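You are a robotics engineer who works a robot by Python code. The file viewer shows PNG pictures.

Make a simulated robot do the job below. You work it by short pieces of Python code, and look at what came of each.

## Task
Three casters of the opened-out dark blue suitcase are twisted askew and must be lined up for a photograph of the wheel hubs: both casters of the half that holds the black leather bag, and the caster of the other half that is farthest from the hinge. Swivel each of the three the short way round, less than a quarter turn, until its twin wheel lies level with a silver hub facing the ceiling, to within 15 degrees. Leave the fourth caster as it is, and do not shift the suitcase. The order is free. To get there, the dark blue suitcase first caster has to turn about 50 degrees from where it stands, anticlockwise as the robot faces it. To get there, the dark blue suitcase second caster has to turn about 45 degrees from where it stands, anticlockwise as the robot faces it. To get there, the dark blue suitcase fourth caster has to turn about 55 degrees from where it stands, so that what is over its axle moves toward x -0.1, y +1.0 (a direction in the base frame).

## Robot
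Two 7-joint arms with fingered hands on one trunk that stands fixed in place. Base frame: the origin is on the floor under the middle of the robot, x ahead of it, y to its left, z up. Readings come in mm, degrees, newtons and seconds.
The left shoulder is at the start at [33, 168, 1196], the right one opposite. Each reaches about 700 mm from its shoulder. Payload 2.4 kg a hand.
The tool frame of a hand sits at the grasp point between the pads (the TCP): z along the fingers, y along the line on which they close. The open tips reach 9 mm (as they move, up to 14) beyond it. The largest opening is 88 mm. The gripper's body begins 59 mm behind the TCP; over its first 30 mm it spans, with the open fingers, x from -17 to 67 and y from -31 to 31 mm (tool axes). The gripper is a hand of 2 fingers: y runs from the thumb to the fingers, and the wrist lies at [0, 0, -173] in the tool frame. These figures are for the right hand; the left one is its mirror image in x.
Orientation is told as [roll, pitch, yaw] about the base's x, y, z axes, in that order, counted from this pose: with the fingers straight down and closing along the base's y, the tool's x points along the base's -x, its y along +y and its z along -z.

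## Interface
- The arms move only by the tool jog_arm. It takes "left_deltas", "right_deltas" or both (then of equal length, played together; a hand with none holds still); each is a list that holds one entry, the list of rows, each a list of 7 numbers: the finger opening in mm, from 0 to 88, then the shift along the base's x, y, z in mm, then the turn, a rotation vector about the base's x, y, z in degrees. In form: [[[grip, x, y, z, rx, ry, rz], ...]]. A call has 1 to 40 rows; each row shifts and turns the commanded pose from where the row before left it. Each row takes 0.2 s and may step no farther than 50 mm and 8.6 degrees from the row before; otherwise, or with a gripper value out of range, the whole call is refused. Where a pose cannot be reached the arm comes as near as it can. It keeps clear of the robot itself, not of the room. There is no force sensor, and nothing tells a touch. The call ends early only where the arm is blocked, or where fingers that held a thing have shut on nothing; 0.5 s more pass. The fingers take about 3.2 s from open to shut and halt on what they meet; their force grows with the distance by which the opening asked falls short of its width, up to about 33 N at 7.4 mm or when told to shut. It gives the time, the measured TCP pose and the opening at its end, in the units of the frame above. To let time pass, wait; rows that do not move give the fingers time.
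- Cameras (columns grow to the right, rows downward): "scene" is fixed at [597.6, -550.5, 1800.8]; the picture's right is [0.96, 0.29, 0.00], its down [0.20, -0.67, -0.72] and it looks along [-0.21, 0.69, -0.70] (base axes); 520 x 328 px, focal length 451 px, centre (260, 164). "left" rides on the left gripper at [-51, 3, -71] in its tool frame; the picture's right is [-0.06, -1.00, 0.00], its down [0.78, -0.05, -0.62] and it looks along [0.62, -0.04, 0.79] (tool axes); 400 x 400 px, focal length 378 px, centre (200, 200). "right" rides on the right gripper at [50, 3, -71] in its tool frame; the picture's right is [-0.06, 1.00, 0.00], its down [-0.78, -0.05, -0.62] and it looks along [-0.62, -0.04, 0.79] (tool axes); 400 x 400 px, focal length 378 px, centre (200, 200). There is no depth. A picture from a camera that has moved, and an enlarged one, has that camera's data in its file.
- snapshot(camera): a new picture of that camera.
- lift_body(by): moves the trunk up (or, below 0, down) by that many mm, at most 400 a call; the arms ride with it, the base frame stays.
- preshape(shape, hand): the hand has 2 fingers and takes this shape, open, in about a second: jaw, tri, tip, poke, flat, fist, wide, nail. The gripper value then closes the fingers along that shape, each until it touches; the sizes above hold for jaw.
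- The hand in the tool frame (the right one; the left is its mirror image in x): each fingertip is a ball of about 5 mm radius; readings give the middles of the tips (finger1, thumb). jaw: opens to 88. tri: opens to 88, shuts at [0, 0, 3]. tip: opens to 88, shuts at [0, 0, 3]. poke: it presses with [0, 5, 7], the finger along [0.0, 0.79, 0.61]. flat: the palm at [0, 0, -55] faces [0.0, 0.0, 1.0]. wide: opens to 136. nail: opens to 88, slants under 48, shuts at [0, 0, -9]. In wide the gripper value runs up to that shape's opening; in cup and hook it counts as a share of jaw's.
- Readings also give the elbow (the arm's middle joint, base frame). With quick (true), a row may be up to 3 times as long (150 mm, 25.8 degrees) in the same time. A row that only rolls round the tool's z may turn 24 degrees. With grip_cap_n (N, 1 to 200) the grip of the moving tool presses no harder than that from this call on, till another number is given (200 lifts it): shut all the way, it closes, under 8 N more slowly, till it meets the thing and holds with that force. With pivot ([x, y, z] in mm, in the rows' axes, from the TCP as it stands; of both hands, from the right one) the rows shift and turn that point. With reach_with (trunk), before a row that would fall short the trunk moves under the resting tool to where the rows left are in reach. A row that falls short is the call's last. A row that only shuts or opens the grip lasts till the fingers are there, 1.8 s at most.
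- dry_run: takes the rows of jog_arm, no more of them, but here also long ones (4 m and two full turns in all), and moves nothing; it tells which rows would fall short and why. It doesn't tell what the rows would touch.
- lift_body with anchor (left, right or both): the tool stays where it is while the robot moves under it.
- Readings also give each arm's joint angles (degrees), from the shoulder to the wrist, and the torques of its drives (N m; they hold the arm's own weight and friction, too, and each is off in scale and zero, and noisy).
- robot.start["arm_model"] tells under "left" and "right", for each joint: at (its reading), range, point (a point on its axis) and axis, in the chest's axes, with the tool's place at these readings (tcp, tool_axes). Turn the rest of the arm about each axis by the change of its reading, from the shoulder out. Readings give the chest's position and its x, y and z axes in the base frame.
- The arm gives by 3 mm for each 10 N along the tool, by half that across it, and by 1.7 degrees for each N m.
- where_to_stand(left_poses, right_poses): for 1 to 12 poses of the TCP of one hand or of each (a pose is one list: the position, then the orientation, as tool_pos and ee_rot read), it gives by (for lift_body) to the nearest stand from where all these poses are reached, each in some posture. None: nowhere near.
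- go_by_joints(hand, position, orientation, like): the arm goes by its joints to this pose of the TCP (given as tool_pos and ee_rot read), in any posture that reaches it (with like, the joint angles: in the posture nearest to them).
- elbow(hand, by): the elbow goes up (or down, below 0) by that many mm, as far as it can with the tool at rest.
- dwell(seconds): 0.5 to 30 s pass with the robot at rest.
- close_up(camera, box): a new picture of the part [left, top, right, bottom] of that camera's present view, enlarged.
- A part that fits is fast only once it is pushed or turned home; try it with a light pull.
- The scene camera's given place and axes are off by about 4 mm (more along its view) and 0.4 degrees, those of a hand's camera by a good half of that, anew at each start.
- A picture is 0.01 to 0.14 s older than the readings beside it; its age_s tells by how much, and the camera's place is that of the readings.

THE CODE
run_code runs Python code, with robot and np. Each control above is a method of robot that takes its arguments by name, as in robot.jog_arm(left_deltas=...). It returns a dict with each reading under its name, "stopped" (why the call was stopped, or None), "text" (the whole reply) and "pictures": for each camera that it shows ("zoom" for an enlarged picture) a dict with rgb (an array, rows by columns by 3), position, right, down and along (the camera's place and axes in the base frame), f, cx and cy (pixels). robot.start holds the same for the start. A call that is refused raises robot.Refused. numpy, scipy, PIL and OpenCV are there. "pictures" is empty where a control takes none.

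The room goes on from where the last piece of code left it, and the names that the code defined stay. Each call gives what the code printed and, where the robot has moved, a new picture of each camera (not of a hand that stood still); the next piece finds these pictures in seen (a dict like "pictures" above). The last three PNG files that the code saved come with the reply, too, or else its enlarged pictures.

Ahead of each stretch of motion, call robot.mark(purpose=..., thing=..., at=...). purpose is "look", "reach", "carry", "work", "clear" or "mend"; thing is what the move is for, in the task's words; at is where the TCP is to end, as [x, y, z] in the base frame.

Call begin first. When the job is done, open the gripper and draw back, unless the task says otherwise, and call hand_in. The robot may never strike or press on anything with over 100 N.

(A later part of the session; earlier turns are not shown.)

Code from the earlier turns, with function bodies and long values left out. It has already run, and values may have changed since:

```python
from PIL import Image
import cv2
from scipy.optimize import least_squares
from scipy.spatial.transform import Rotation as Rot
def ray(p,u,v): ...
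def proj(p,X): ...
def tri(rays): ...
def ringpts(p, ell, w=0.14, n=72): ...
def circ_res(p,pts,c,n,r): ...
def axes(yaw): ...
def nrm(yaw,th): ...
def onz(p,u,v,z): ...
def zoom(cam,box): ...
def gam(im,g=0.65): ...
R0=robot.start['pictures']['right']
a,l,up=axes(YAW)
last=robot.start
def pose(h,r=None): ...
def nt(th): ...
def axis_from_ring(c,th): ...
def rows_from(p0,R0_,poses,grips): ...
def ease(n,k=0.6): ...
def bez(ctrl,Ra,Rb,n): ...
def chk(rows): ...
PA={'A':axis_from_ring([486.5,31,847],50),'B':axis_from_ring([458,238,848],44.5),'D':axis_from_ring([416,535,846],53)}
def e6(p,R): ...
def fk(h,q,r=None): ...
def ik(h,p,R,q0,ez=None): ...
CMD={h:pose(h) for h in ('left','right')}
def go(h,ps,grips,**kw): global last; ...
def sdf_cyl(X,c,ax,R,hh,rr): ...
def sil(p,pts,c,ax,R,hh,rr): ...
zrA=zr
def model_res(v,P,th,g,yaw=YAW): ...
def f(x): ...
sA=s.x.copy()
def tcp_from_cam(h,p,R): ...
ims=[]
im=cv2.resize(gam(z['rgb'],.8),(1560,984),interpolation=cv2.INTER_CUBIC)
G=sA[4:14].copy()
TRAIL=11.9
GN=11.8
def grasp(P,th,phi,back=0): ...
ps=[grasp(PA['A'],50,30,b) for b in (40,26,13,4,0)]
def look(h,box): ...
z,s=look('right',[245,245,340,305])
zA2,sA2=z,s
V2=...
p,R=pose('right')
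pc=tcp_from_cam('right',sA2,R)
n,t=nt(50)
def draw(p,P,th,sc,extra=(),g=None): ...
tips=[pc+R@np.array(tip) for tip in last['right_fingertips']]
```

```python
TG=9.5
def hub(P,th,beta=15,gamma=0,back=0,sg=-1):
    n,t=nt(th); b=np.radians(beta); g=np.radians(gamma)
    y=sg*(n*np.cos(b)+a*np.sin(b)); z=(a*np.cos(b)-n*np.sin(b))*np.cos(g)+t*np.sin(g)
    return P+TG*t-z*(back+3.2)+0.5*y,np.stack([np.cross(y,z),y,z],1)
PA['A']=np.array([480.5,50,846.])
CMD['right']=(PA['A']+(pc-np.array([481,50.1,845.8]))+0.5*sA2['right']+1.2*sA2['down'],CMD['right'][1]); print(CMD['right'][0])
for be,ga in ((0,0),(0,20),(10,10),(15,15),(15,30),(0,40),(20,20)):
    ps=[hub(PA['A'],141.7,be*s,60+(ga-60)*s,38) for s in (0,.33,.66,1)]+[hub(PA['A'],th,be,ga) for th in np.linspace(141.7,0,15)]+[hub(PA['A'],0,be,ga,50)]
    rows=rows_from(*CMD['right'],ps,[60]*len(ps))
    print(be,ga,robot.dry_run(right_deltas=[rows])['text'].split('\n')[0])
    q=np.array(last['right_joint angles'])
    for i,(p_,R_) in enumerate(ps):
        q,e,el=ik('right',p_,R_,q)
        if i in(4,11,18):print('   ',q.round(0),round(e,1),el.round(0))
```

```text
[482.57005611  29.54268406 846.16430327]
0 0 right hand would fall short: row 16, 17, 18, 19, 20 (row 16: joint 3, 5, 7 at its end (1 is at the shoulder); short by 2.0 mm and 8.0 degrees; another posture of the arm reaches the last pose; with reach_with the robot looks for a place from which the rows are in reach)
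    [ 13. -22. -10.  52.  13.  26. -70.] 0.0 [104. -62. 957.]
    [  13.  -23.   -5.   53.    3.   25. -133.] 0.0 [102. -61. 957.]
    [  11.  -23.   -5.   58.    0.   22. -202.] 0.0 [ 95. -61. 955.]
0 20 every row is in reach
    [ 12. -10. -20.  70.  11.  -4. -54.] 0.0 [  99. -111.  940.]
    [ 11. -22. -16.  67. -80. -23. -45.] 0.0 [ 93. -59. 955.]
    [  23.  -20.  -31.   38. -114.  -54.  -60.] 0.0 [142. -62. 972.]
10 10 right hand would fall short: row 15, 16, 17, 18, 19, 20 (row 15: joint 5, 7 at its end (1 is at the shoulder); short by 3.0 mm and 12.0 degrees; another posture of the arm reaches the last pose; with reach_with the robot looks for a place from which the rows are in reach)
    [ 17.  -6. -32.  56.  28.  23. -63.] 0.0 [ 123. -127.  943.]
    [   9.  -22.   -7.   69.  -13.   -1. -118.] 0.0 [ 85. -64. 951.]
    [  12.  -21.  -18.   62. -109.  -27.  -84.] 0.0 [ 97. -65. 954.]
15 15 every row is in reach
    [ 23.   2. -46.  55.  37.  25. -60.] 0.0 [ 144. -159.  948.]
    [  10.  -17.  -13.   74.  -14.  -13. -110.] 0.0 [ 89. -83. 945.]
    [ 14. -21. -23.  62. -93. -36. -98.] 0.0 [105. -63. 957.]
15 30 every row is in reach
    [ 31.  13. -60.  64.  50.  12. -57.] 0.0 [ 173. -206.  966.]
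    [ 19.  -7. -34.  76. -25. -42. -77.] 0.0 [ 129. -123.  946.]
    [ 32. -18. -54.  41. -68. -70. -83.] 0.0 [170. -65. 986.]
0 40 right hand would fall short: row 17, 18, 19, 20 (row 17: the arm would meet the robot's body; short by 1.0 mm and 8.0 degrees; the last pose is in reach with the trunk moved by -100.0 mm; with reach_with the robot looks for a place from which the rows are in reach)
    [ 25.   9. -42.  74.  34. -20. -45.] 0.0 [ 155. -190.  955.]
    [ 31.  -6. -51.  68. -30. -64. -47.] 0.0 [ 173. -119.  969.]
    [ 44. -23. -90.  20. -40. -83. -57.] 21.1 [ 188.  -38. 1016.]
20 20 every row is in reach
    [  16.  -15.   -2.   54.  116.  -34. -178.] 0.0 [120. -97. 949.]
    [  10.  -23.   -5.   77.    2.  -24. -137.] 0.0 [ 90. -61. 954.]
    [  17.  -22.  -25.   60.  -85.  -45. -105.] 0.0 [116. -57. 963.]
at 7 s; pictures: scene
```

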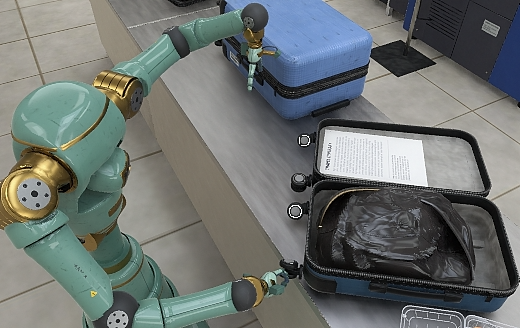

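```python
BE,GA=5,28
p0,Rs=CMD['right']
q,Q=hub(PA['A'],141.7,BE,GA,36)
pre=bez([p0,p0-Rs[:,2]*28,q],Rs,Q,10)
for p_,R_ in pre:
    n,t=nt(141.7); d=p_+R_[:,2]*3-PA['A']-TRAIL*t; print(round(np.hypot(d@a,d@t),1),end=' ')
ps=pre+[hub(PA['A'],141.7,BE,GA,15)]+[hub(PA['A'],th,BE,GA) for th in np.linspace(141.7,-8,22)]
r=robot.dry_run(right_deltas=[rows_from(*CMD['right'],ps,[60]*len(ps))]); print(r['text'])
if r['text'].startswith('every'):
    robot.mark(purpose='mend',thing='dark blue suitcase first caster',at=list(map(float,hub(PA['A'],141.7,BE,GA)[0])))
    go('right',pre,[0,0,14,22,30,38,46,54,60,60])
    z,s=look('right',[245,245,340,305])
```

```text
28.2 31.6 35.0 37.6 39.0 39.2 38.7 37.9 37.4 37.3 right hand would fall short: row 32 (row 32: the arm would meet the robot's body; short by 0.0 mm and 4.0 degrees; the last pose is in reach with the trunk moved by -100.0 mm; with reach_with the robot looks for a place from which the rows are in reach)
right fingertips at the last pose, as now bent (base frame): [[479.0, 44.0, 848.0], [482.0, 44.0, 854.0]]
at 7 s; pictures: scene
```

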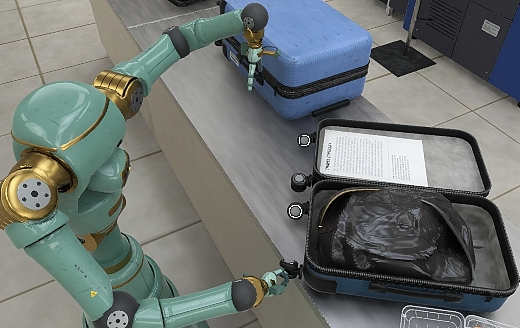

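```python
for BE,GA in ((5,22),(8,24),(10,22),(10,28),(5,18),(12,20),(15,25)):
    q,Q=hub(PA['A'],141.7,BE,GA,36)
    pre=bez([p0,p0-Rs[:,2]*28,q],Rs,Q,10)
    ps=pre+[hub(PA['A'],141.7,BE,GA,15)]+[hub(PA['A'],th,BE,GA) for th in np.linspace(141.7,-10,24)]
    r=robot.dry_run(right_deltas=[rows_from(*CMD['right'],ps,[60]*len(ps))]); print(BE,GA,r['text'].split('\n')[0])
```

```text
5 22 every row is in reach
8 24 every row is in reach
10 22 every row is in reach
10 28 right hand would fall short: row 35 (row 35: the arm would meet the robot's body; short by 1.0 mm and 7.0 degrees; another posture of the arm reaches the last pose; with reach_with the robot looks for a place from which the rows are in reach)
5 18 right hand would fall short: row 24, 25, 26, 27, 28, 29, 30, 31, 32, 33, 34, 35 (row 24: joint 5, 7 at its end (1 is at the shoulder); short by 2.0 mm and 4.0 degrees; another posture of the arm reaches the last pose; with reach_with the robot looks for a place from which the rows are in reach)
12 20 every row is in reach
15 25 every row is in reach
at 7 s; pictures: scene
```

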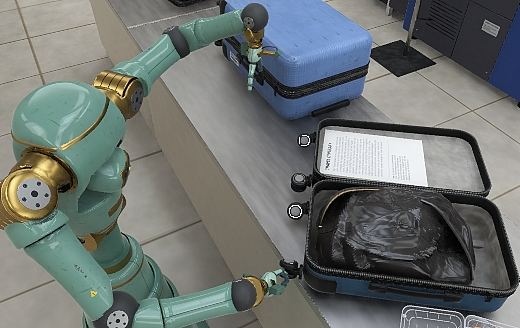

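```python
BE,GA=8,24
q,Q=hub(PA['A'],141.7,BE,GA,38)
pre=bez([p0,p0-Rs[:,2]*30,q],Rs,Q,10)
robot.mark(purpose='mend',thing='dark blue suitcase first caster',at=list(map(float,hub(PA['A'],141.7,BE,GA)[0])))
go('right',pre,[0,0,14,22,30,38,46,54,60,60])
z,s=look('right',[245,245,340,305])
p,R=pose('right');pc=tcp_from_cam('right',s,R);print(pc)
tips=[pc+R@np.array(tip) for tip in last['right_fingertips']]
Image.fromarray(draw(s,PA['A'],141.7,2.5,tips)).save('c.png')
```

```text
(10, np.float64(6.7), np.float64(4.8))
stopped None pos [444.1  38.5 846.4] err [-0.7  2.4 -0.4] [-0.1  0.4 -0.3] grip 58.9 [[0.3, 34.9, 4.9], [-0.7, -35.7, 3.8]]
[9.5, 5.1, -32.6, 80.6, 23.6, -2.5, -53.9] [4.33, -0.84, 0.5, 2.23, 0.09, 0.26, -0.03] [85.1, -179.5, 929.3] [17.0, 2.6, 1196.6]
[444.54809902  39.06885666 846.68028889]
at 10 s; pictures: scene, right, b.png, a.png, c.png
```

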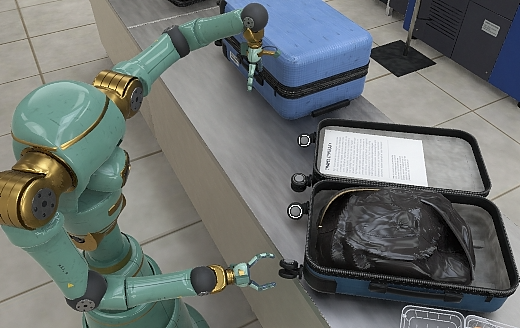

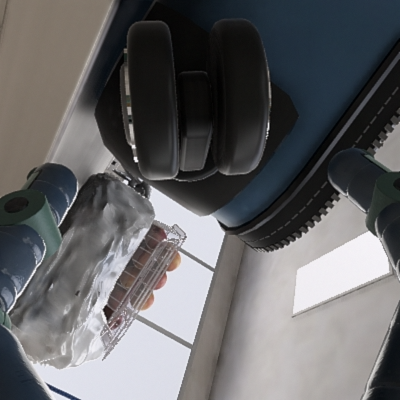

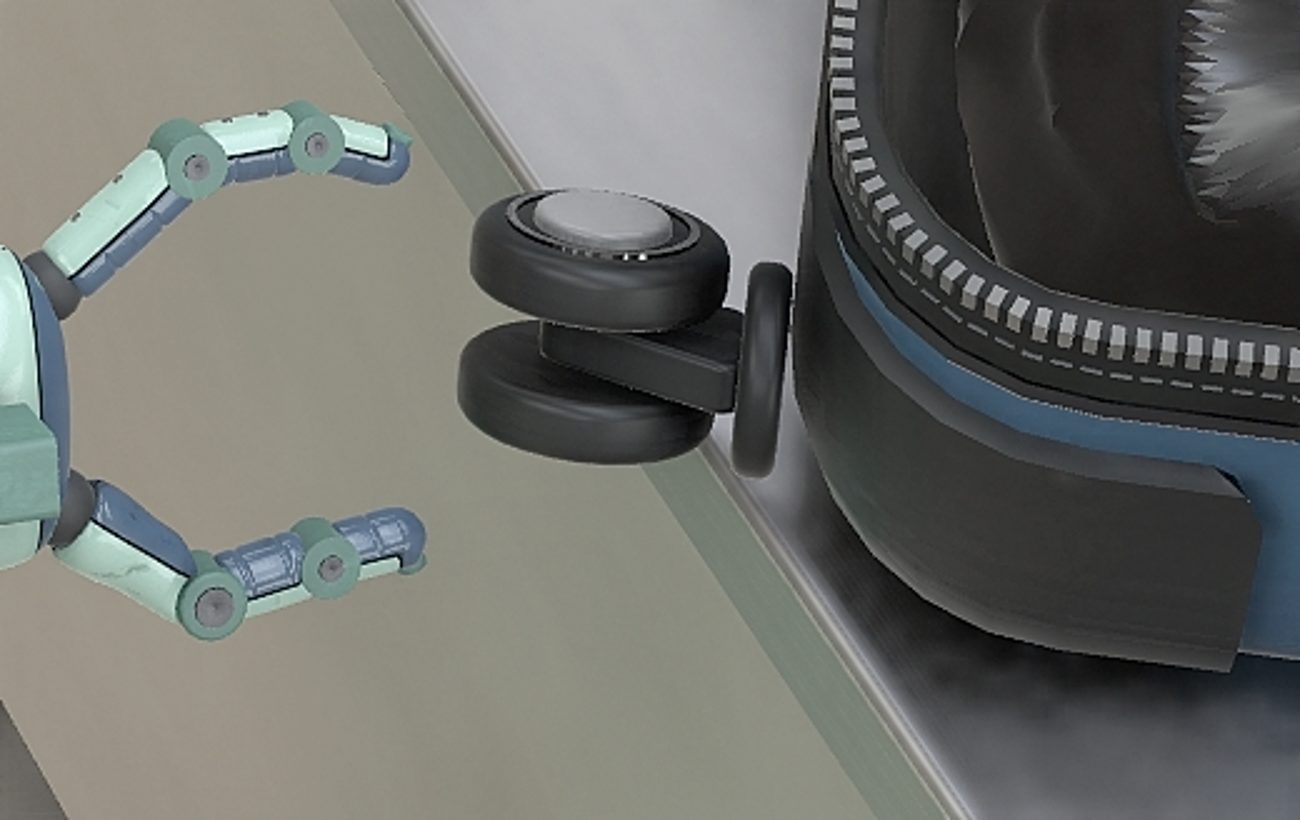

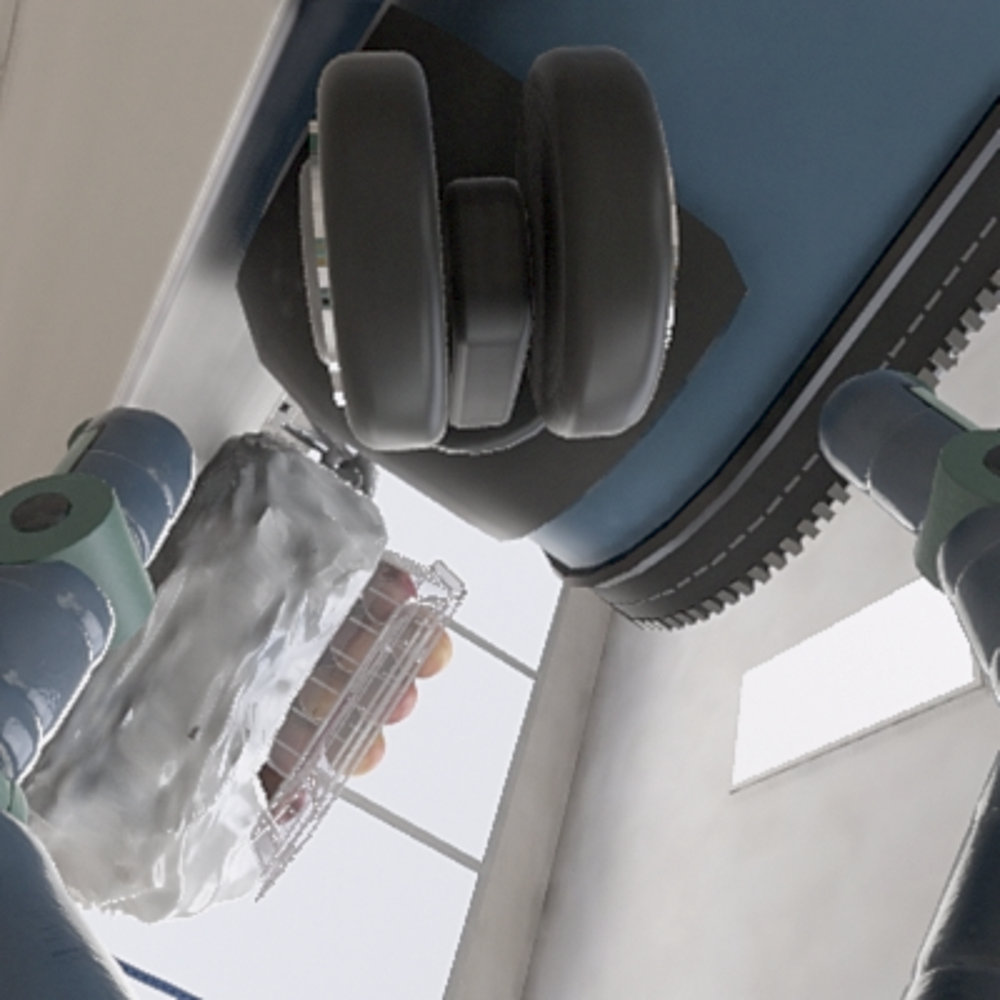

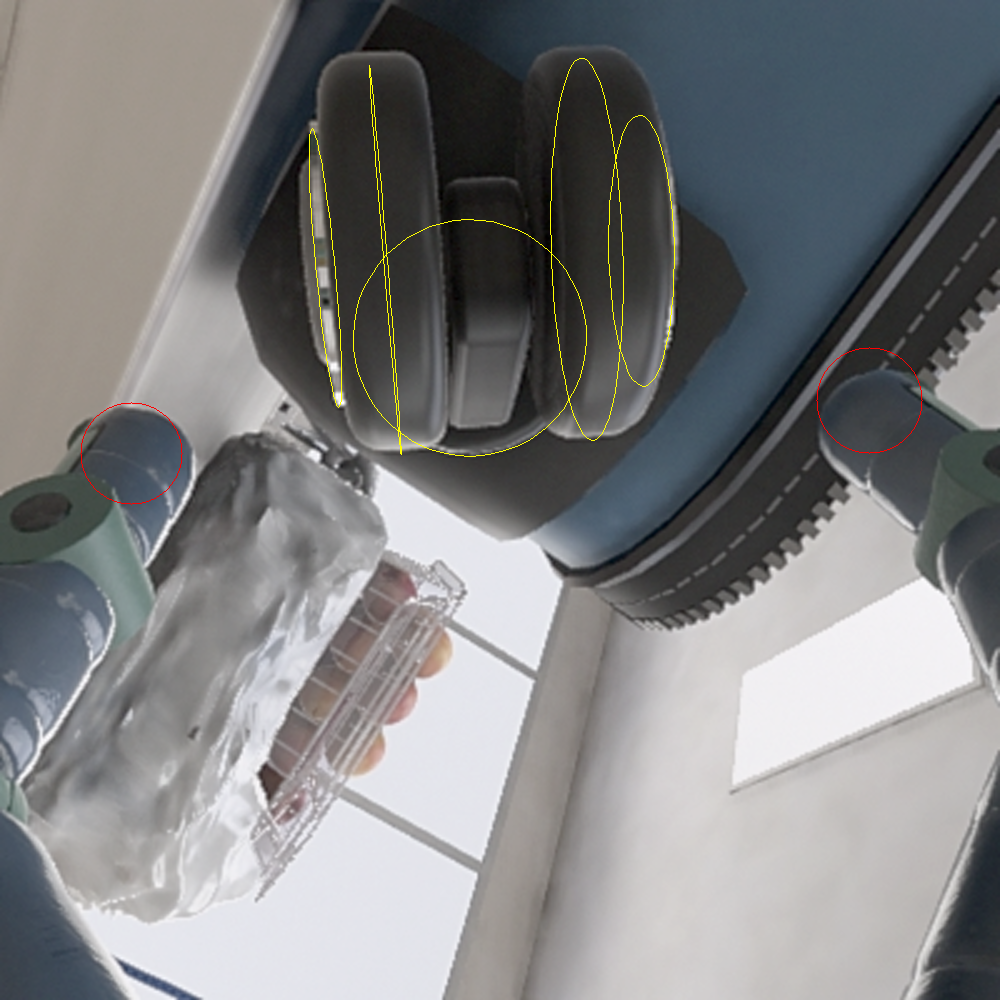

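```python
def fit(v,P0,th0,w=0.02):
    r=least_squares(lambda x:np.r_[model_res(v,x[:3],x[3],G),(x[:3]-P0)*w],[*P0,th0],loss='soft_l1',f_scale=.3); print('fit',r.x.round(1),(r.x[:3]-P0).round(1),np.std(r.fun).round(2)); return r.x[:3],r.x[3]
v=dict(p=s,w1=np.array([(370,51),(319,90),(430,90),(441,230),(447,400),(400,449),(349,420)])/2.5,w2=np.array([(580,46),(528,80),(650,85),(673,180),(660,385),(590,437),(636,422)])/2.5,disc=np.array([(470,453),(520,440)])/2.5)
Pf,thf=fit(v,PA['A'],141.7)
CMD['right']=(PA['A']+(pc-Pf)+0.5*s['right']+1.2*s['down'],CMD['right'][1]); print(CMD['right'][0])
ps=[hub(PA['A'],141.7,BE,GA,b) for b in (30,18,6,0)]
go('right',ps,60)
z,s=look('right',[245,245,340,305])
p,R=pose('right');pc=tcp_from_cam('right',s,R);print(pc)
tips=[pc+R@np.array(tip) for tip in last['right_fingertips']]
Image.fromarray(draw(s,PA['A'],141.7,2.5,tips)).save('a.png')
```

```text
fit [479.2  50.7 845.4 142.2] [-1.3  0.7 -0.6] 0.16
[445.6198474   37.65380366 848.35771201]
(4, np.float64(12.0), np.float64(0.0))
stopped None pos [476.3  56.4 839.6] err [-0.3  0.4 -1.4] [ 0.   0.  -0.2] grip 58.9 [[0.3, 34.9, 4.9], [-0.7, -35.7, 3.8]]
[17.8, 1.7, -35.6, 67.9, 24.4, 2.4, -52.4] [4.99, -2.25, 1.01, 2.68, -0.02, 0.15, -0.08] [124.8, -163.3, 941.3] [17.3, 2.5, 1196.6]
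[474.6295384   58.17362347 839.84499978]
at 11 s; pictures: scene, right, b.png, a.png
```

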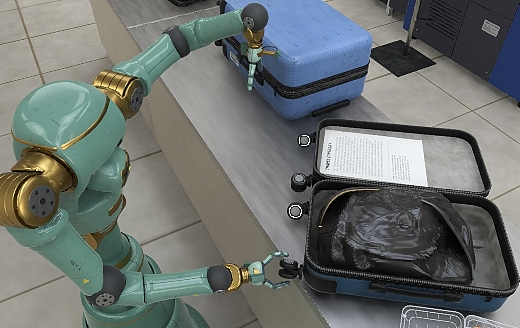

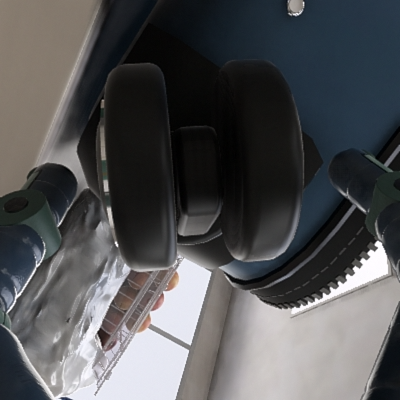

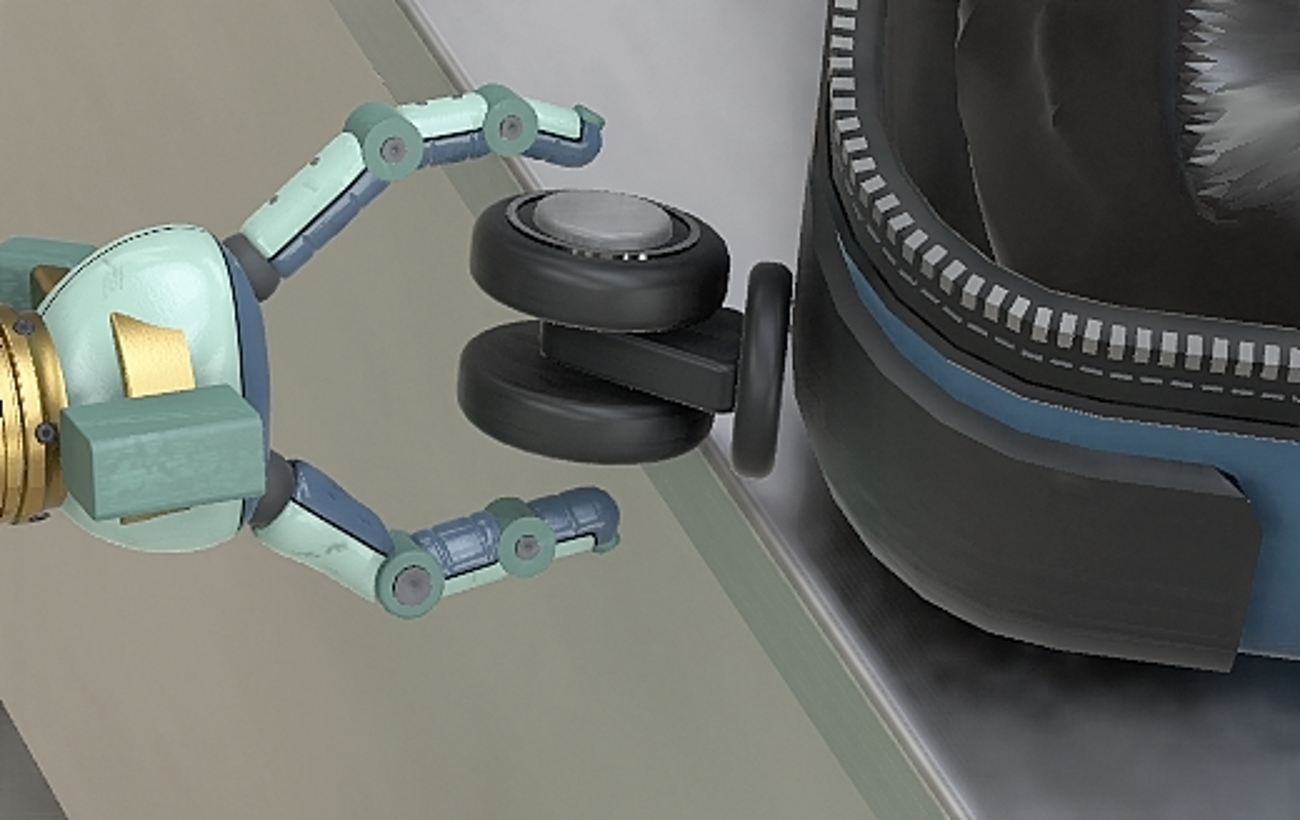

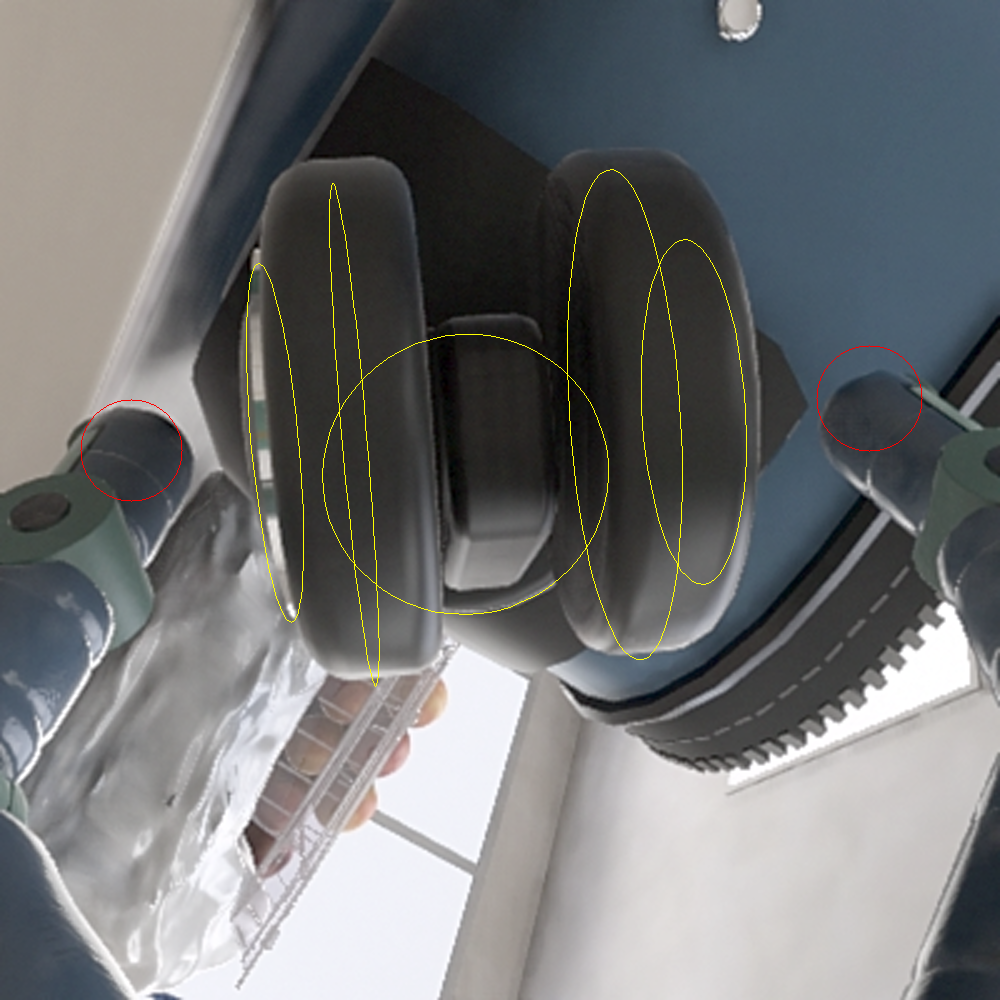

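```python
go('right',[CMD['right']],32,grip_cap_n=15)
z,s=look('right',[245,245,340,305])
p,R=pose('right');pc=tcp_from_cam('right',s,R);print(pc)
Image.fromarray(draw(z,sA[:3]+sA[17:20],141.7,2.5)).save('b.png')
ps=[hub(PA['A'],141.7*(1-u),BE,GA) for u in ease(22,.5)]
print(robot.dry_run(right_deltas=[rows_from(*CMD['right'],ps,[32]*len(ps))])['text'])
```

```text
(1, np.float64(0.0), np.float64(0.0))
stopped None pos [475.8  57.3 840.9] err [-0.8  1.3 -0.1] [ 0.   0.  -0.2] grip 32.6 [[-0.8, 20.1, 2.3], [-0.4, -22.8, 2.8]]
[17.7, 1.6, -35.5, 67.9, 24.4, 2.3, -52.5] [4.42, -0.24, 1.3, 1.7, 0.05, 0.03, -0.02] [124.8, -163.3, 941.3] [17.1, 3.0, 1196.6]
[474.6295384   58.67362347 840.14499978]
every row is in reach
right fingertips at the last pose, as now bent (base frame): [[478.0, 41.0, 823.0], [484.0, 42.0, 867.0]]
at 13 s; pictures: scene, right, a.png, b.png
```

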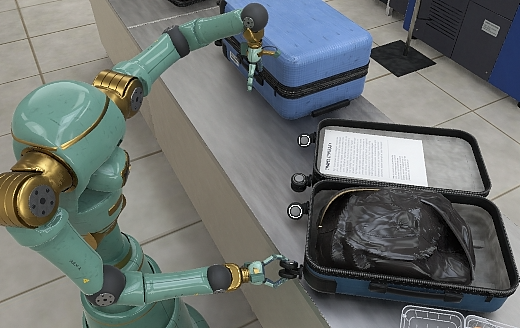

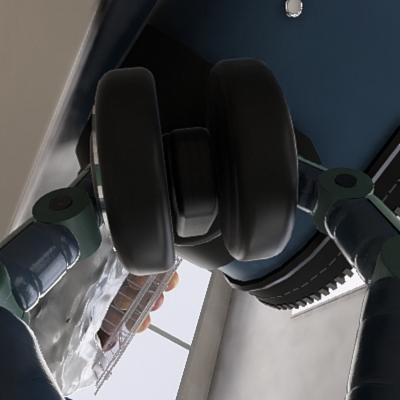

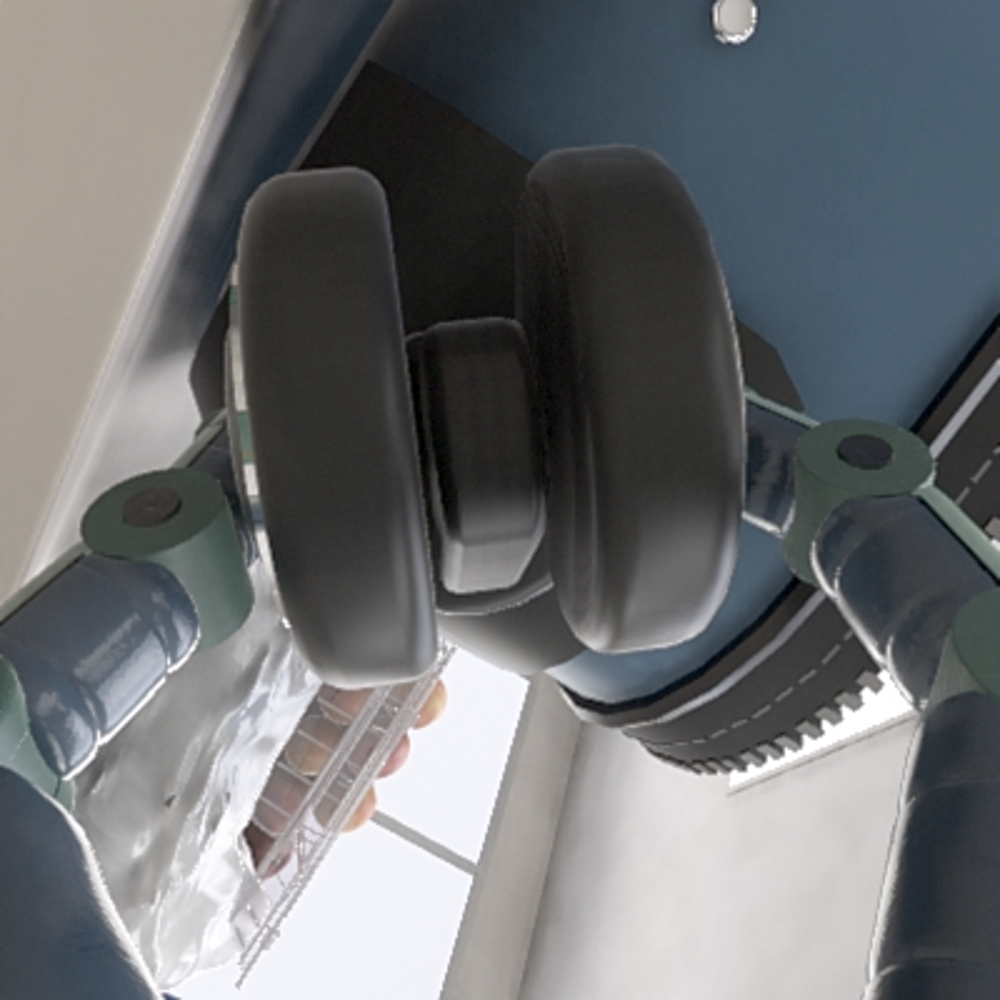

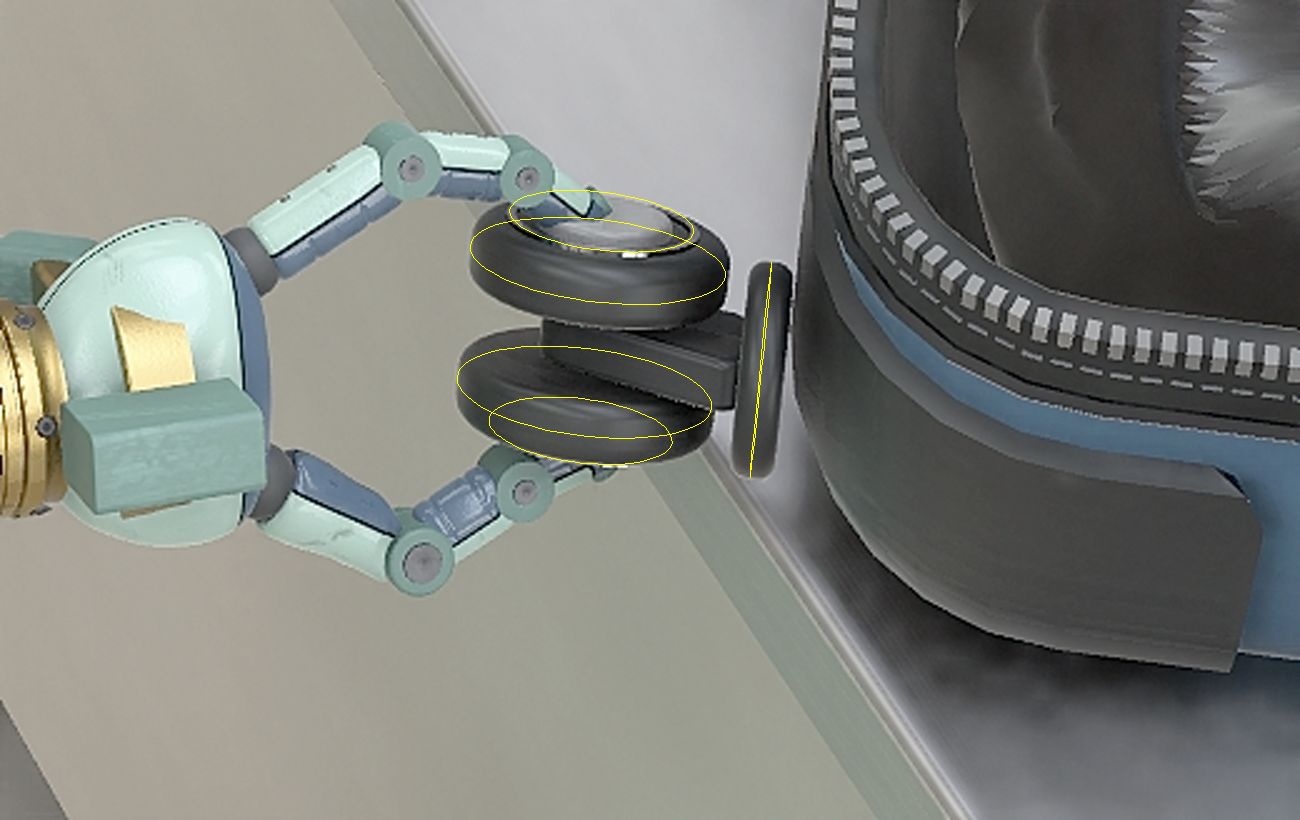

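```python
robot.mark(purpose='mend',thing='dark blue suitcase first caster',at=list(map(float,hub(PA['A'],48,BE,GA)[0])))
ps=[hub(PA['A'],141.7+(48-141.7)*u,BE,GA) for u in ease(15,.5)]
go('right',ps,26)
z,s=look('right',[245,245,340,305])
Image.fromarray(draw(s,PA['A'],52,2.5)).save('a.png')
Image.fromarray(draw(z,sA[:3]+sA[17:20],52,2.5)).save('b.png')
```

```text
(15, np.float64(1.1), np.float64(7.8))
stopped None pos [476.3  44.6 836.2] err [-2.   0.4 -3.6] [-0.2  0.1 -0.5] grip 30.8 [[0.0, 18.4, 3.1], [-0.4, -22.8, 2.8]]
[19.6, -8.3, -41.3, 68.6, -57.2, -47.2, -63.0] [4.77, -1.48, 1.27, 2.43, -0.25, -0.68, -0.06] [128.9, -114.1, 949.0] [16.6, 3.6, 1196.2]
at 16 s; pictures: scene, right, a.png, b.png
```

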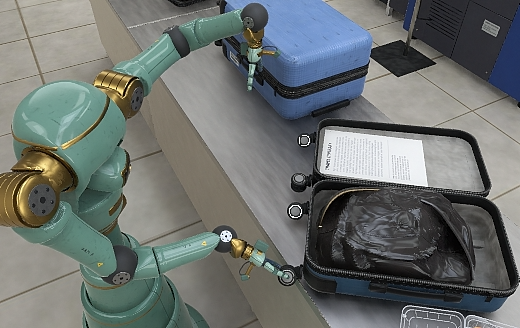

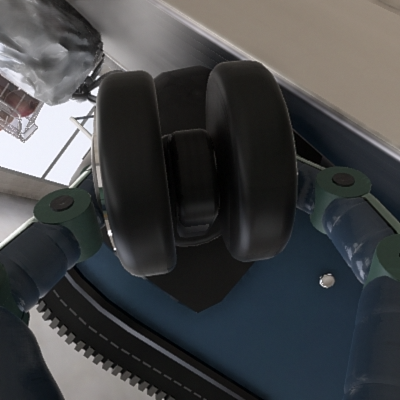

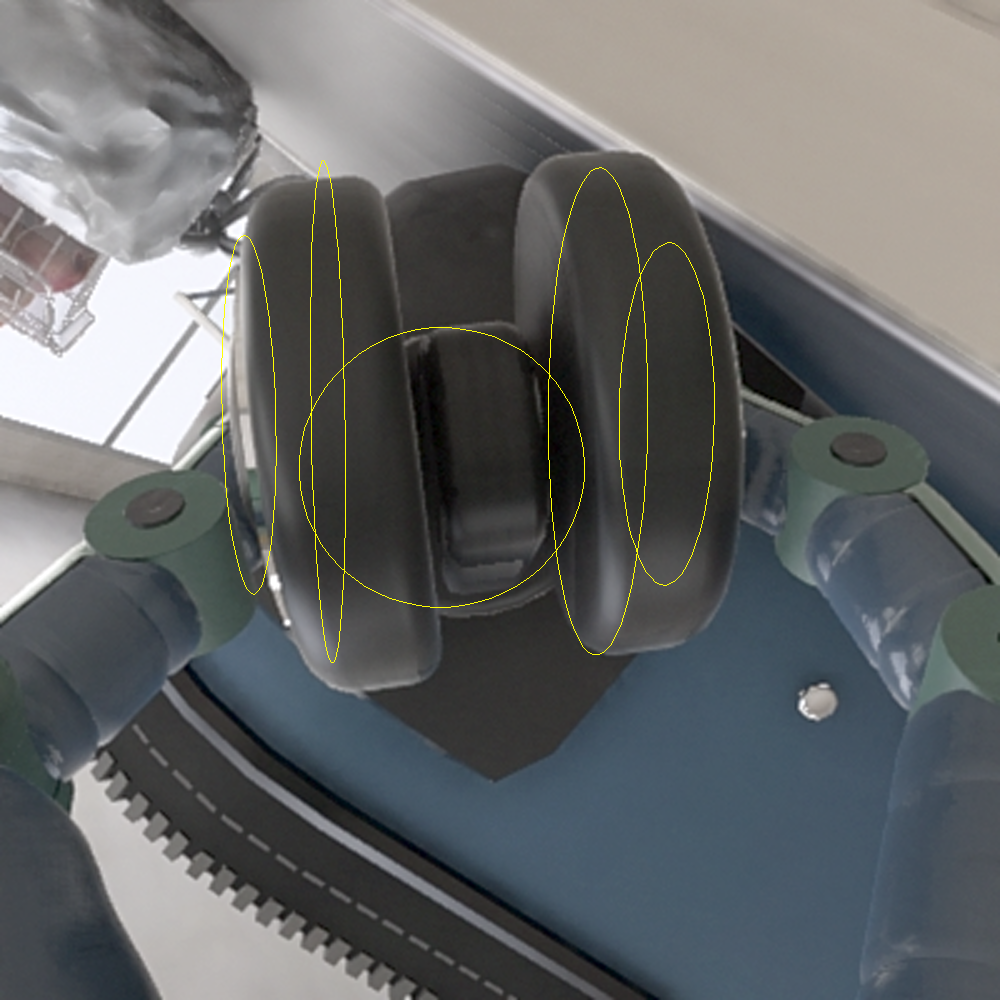

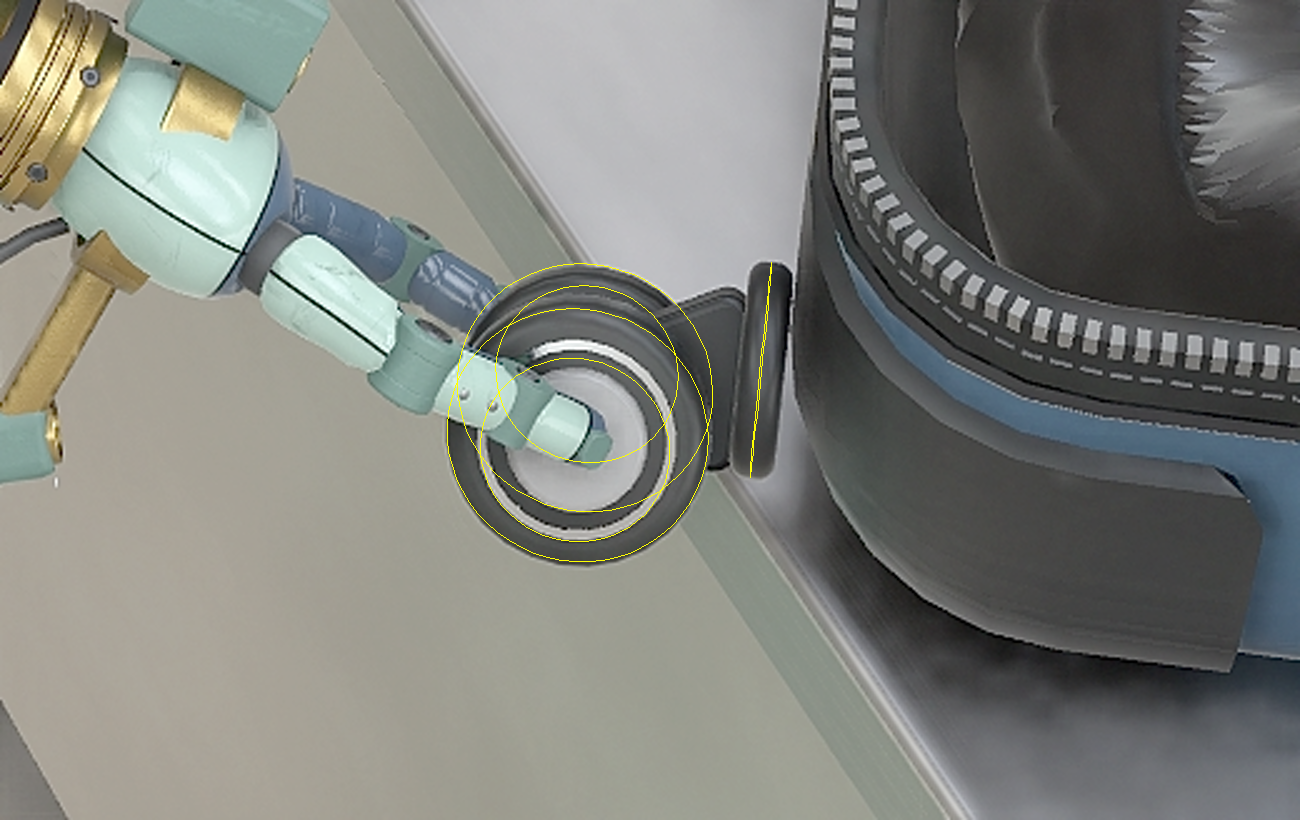

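```python
v=dict(p=s,w1=np.array([(320,177),(247,220),(385,215),(409,360),(439,620),(370,690),(303,660)])/2.5,w2=np.array([(600,152),(518,200),(695,205),(738,350),(735,550),(640,653),(710,622)])/2.5,disc=np.array([(470,616),(530,603)])/2.5)
Pf,thf=fit(v,PA['A'],48)
p,R=pose('right');pc=tcp_from_cam('right',s,R);print(PA['A']+(pc-Pf)+0.5*s['right']+1.2*s['down']-CMD['right'][0])
PS={'A':sA[:3]+sA[17:20]}
def fit_th(v,P,th0):
    r=least_squares(lambda x:model_res(v,P,x[0],G),[th0],loss='soft_l1',f_scale=.3); print('theta',r.x.round(1),np.std(r.fun).round(2)); return r.x[0]
fit_th(dict(p=z,ring=np.array([(575,345),(640,371),(670,440),(645,505),(578,535),(510,505),(484,445)])/2.5),PS['A'],48)
Image.fromarray(gam(z['rgb'][80:250,150:340])).resize((1330,1190),Image.BICUBIC).save('a.png')
```

```text
fit [478.1  52.3 844.1  45.3] [-2.4  2.3 -1.9] 0.17
[-1.20460519  0.28556549 -1.09012834]
theta [45.] 0.13
at 16 s; pictures: a.png
```

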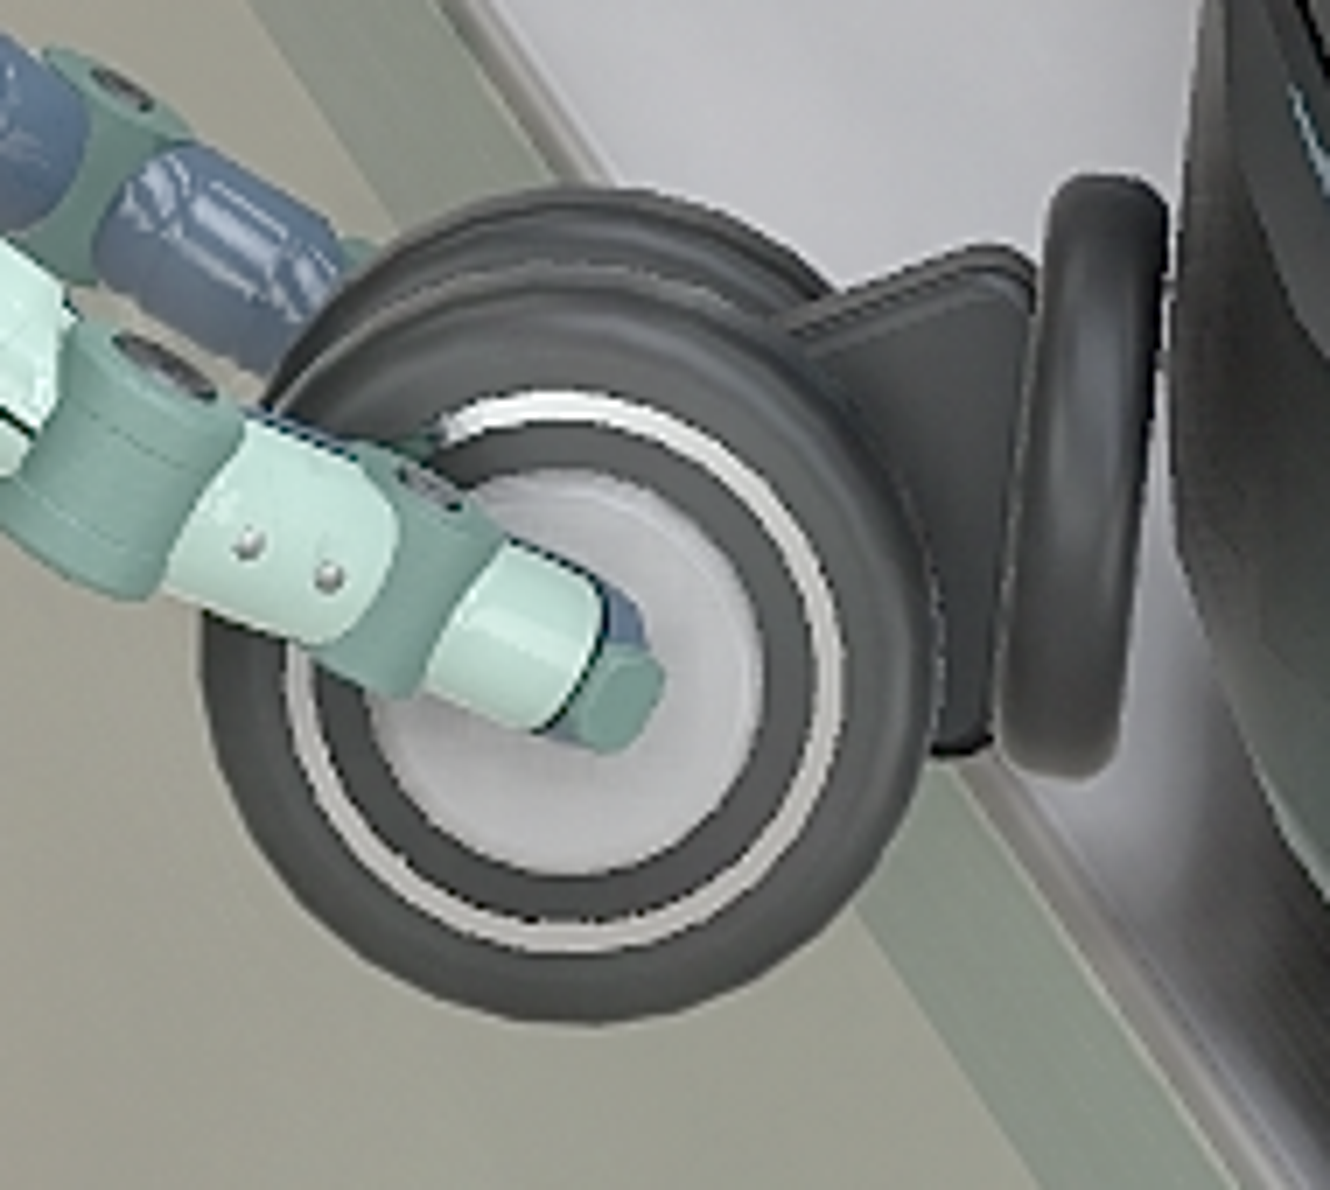

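```python
dP=np.array([-0.8,0.4,-0.8])
robot.mark(purpose='work',thing='dark blue suitcase first caster',at=list(map(float,hub(PA['A']+dP,3,BE,GA)[0])))
ps=[hub(PA['A']+dP*u,48+(3-48)*u,BE,GA) for u in ease(8,.5)]
go('right',ps,26)
PA['A']=PA['A']+dP
z,s=look('right',[245,245,340,305])
Image.fromarray(draw(s,PA['A'],0,2.5)).save('a.png')
Image.fromarray(draw(z,PS['A'],0,2.5)).save('b.png')
```

```text
(8, np.float64(0.9), np.float64(6.9))
stopped None pos [477.2  41.6 842.3] err [-0.7 -0.3 -2.4] [-0.1 -0.2 -0. ] grip 30.8 [[0.2, 19.2, 2.5], [0.8, -23.9, 2.8]]
[27.0, -13.2, -52.1, 47.8, -77.6, -63.3, -75.5] [5.71, -3.59, 0.8, 2.81, -0.42, -0.68, -0.07] [151.7, -86.5, 966.9] [16.7, 3.6, 1195.9]
at 18 s; pictures: scene, right, a.png, b.png
```

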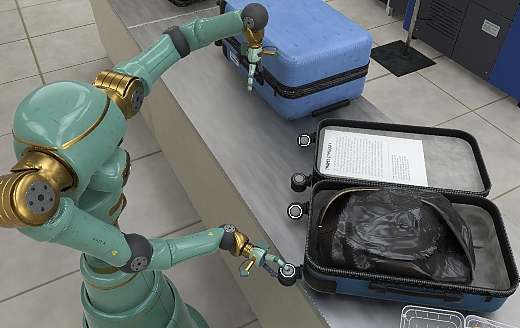

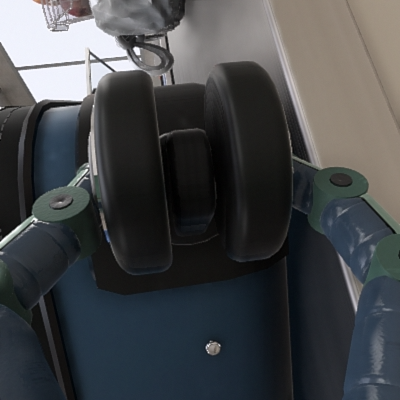

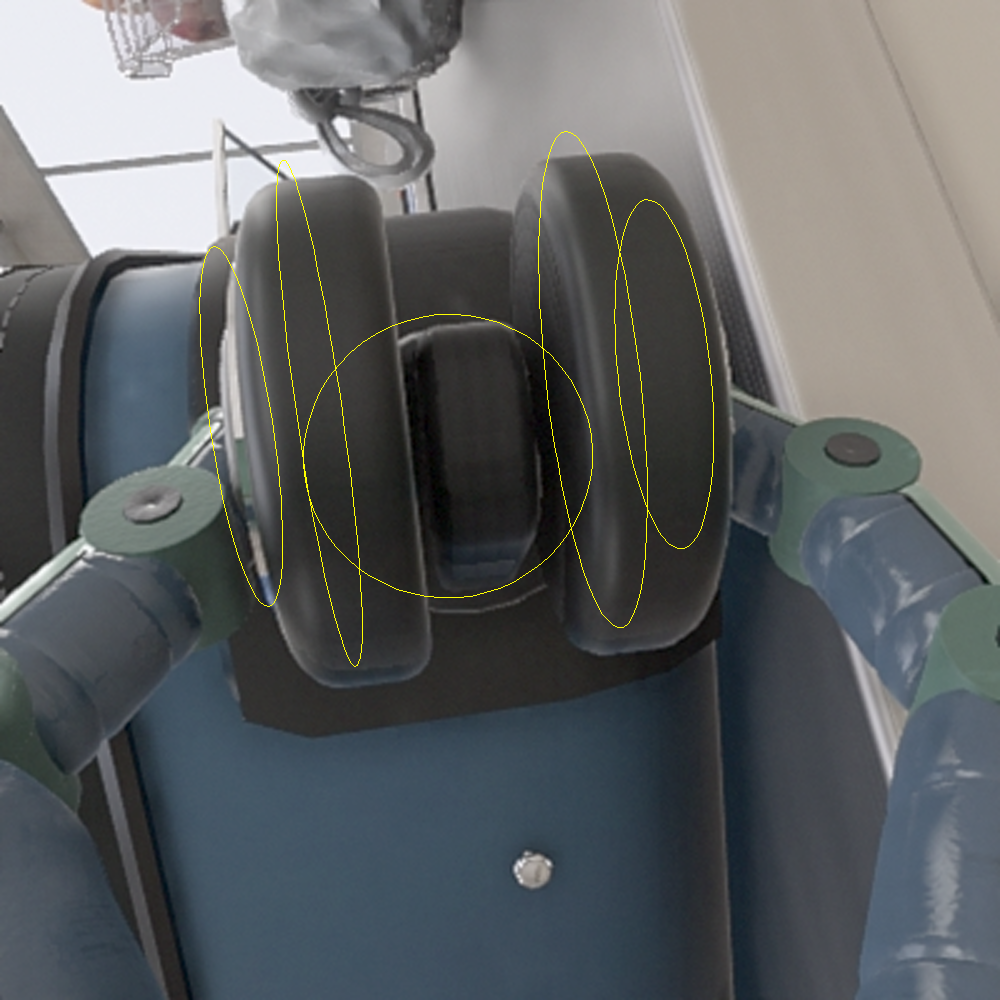

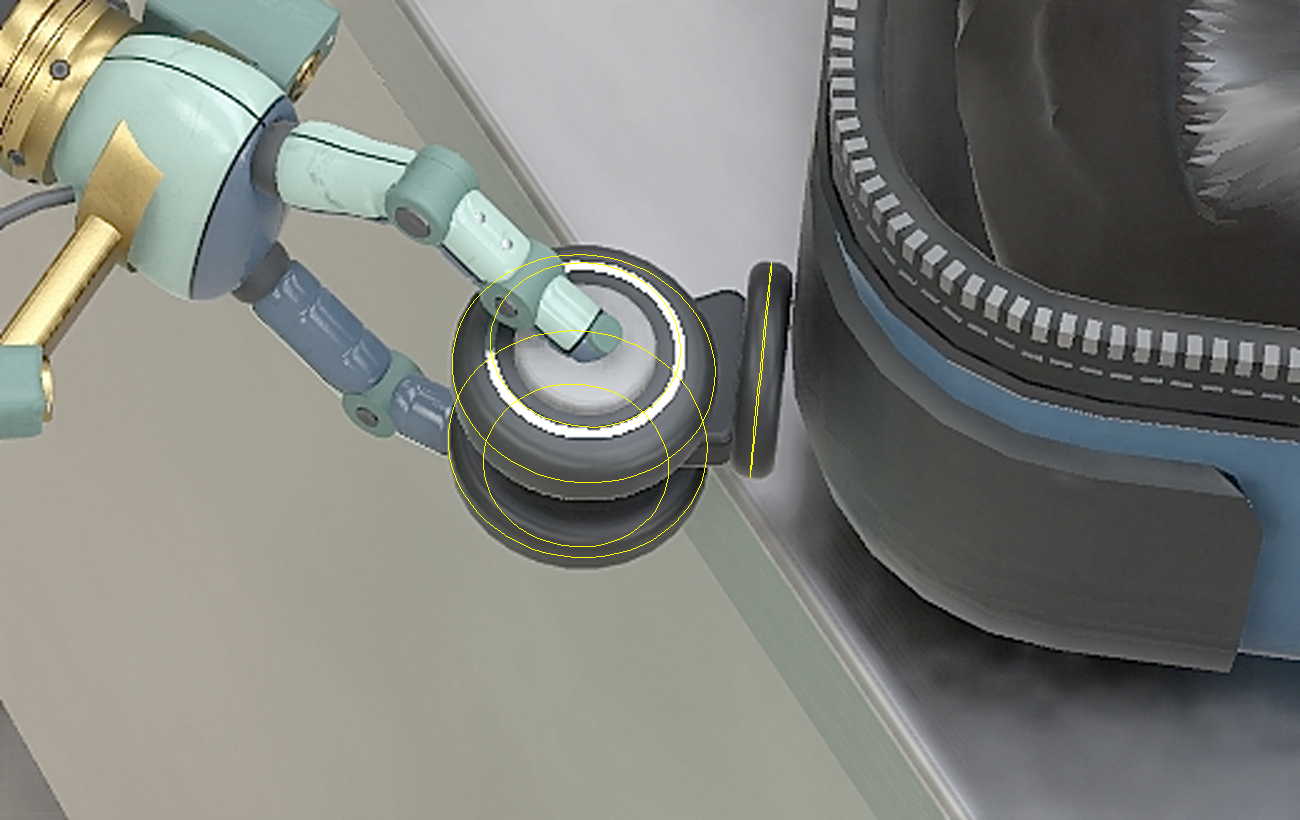

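```python
fit_th(dict(p=z,ring=np.array([(590,266),(655,290),(682,350),(655,410),(585,434),(515,408),(489,355)])/2.5),PS['A'],0)
p0,Rs=CMD['right']
p1=p0-Rs[:,2]*36
Re=Rot.from_rotvec([0,0,25],degrees=True).as_matrix()@Rs
pe=np.array([405,-70,885.])
ps=[(p0,Rs),(p0-Rs[:,2]*8,Rs),(p0-Rs[:,2]*22,Rs),(p1,Rs)]+bez([p1,p1-Rs[:,2]*45,pe],Rs,Re,7)
r=robot.dry_run(right_deltas=[rows_from(p0,Rs,ps,[58]*len(ps))]);print(r['text'])
if r['text'].startswith('every'):
    robot.mark(purpose='clear',thing='dark blue suitcase first caster',at=list(map(float,pe)))
    go('right',ps,58)
    z=zoom('scene',[245,245,340,305])
    Image.fromarray(draw(z,PS['A'],0,2.5)).save('b.png')
```

```text
theta [2.2] 0.25
every row is in reach
right fingertips at the last pose, as now bent (base frame): [[404.0, -70.0, 863.0], [410.0, -68.0, 906.0]]
(11, np.float64(32.2), np.float64(4.6))
stopped None pos [402.7 -70.9 883.6] err [-2.3 -0.9 -1.4] [ 0.  -0.   0.2] grip 58.3 [[-0.2, 35.3, 4.2], [0.1, -35.1, 3.3]]
[9.6, 31.8, -53.1, 106.8, -59.3, -44.0, -91.6] [3.69, 1.02, 1.68, 2.1, -0.2, -0.12, -0.05] [78.6, -292.6, 958.6] [15.3, 1.2, 1196.9]
at 22 s; pictures: scene, right, b.png
```

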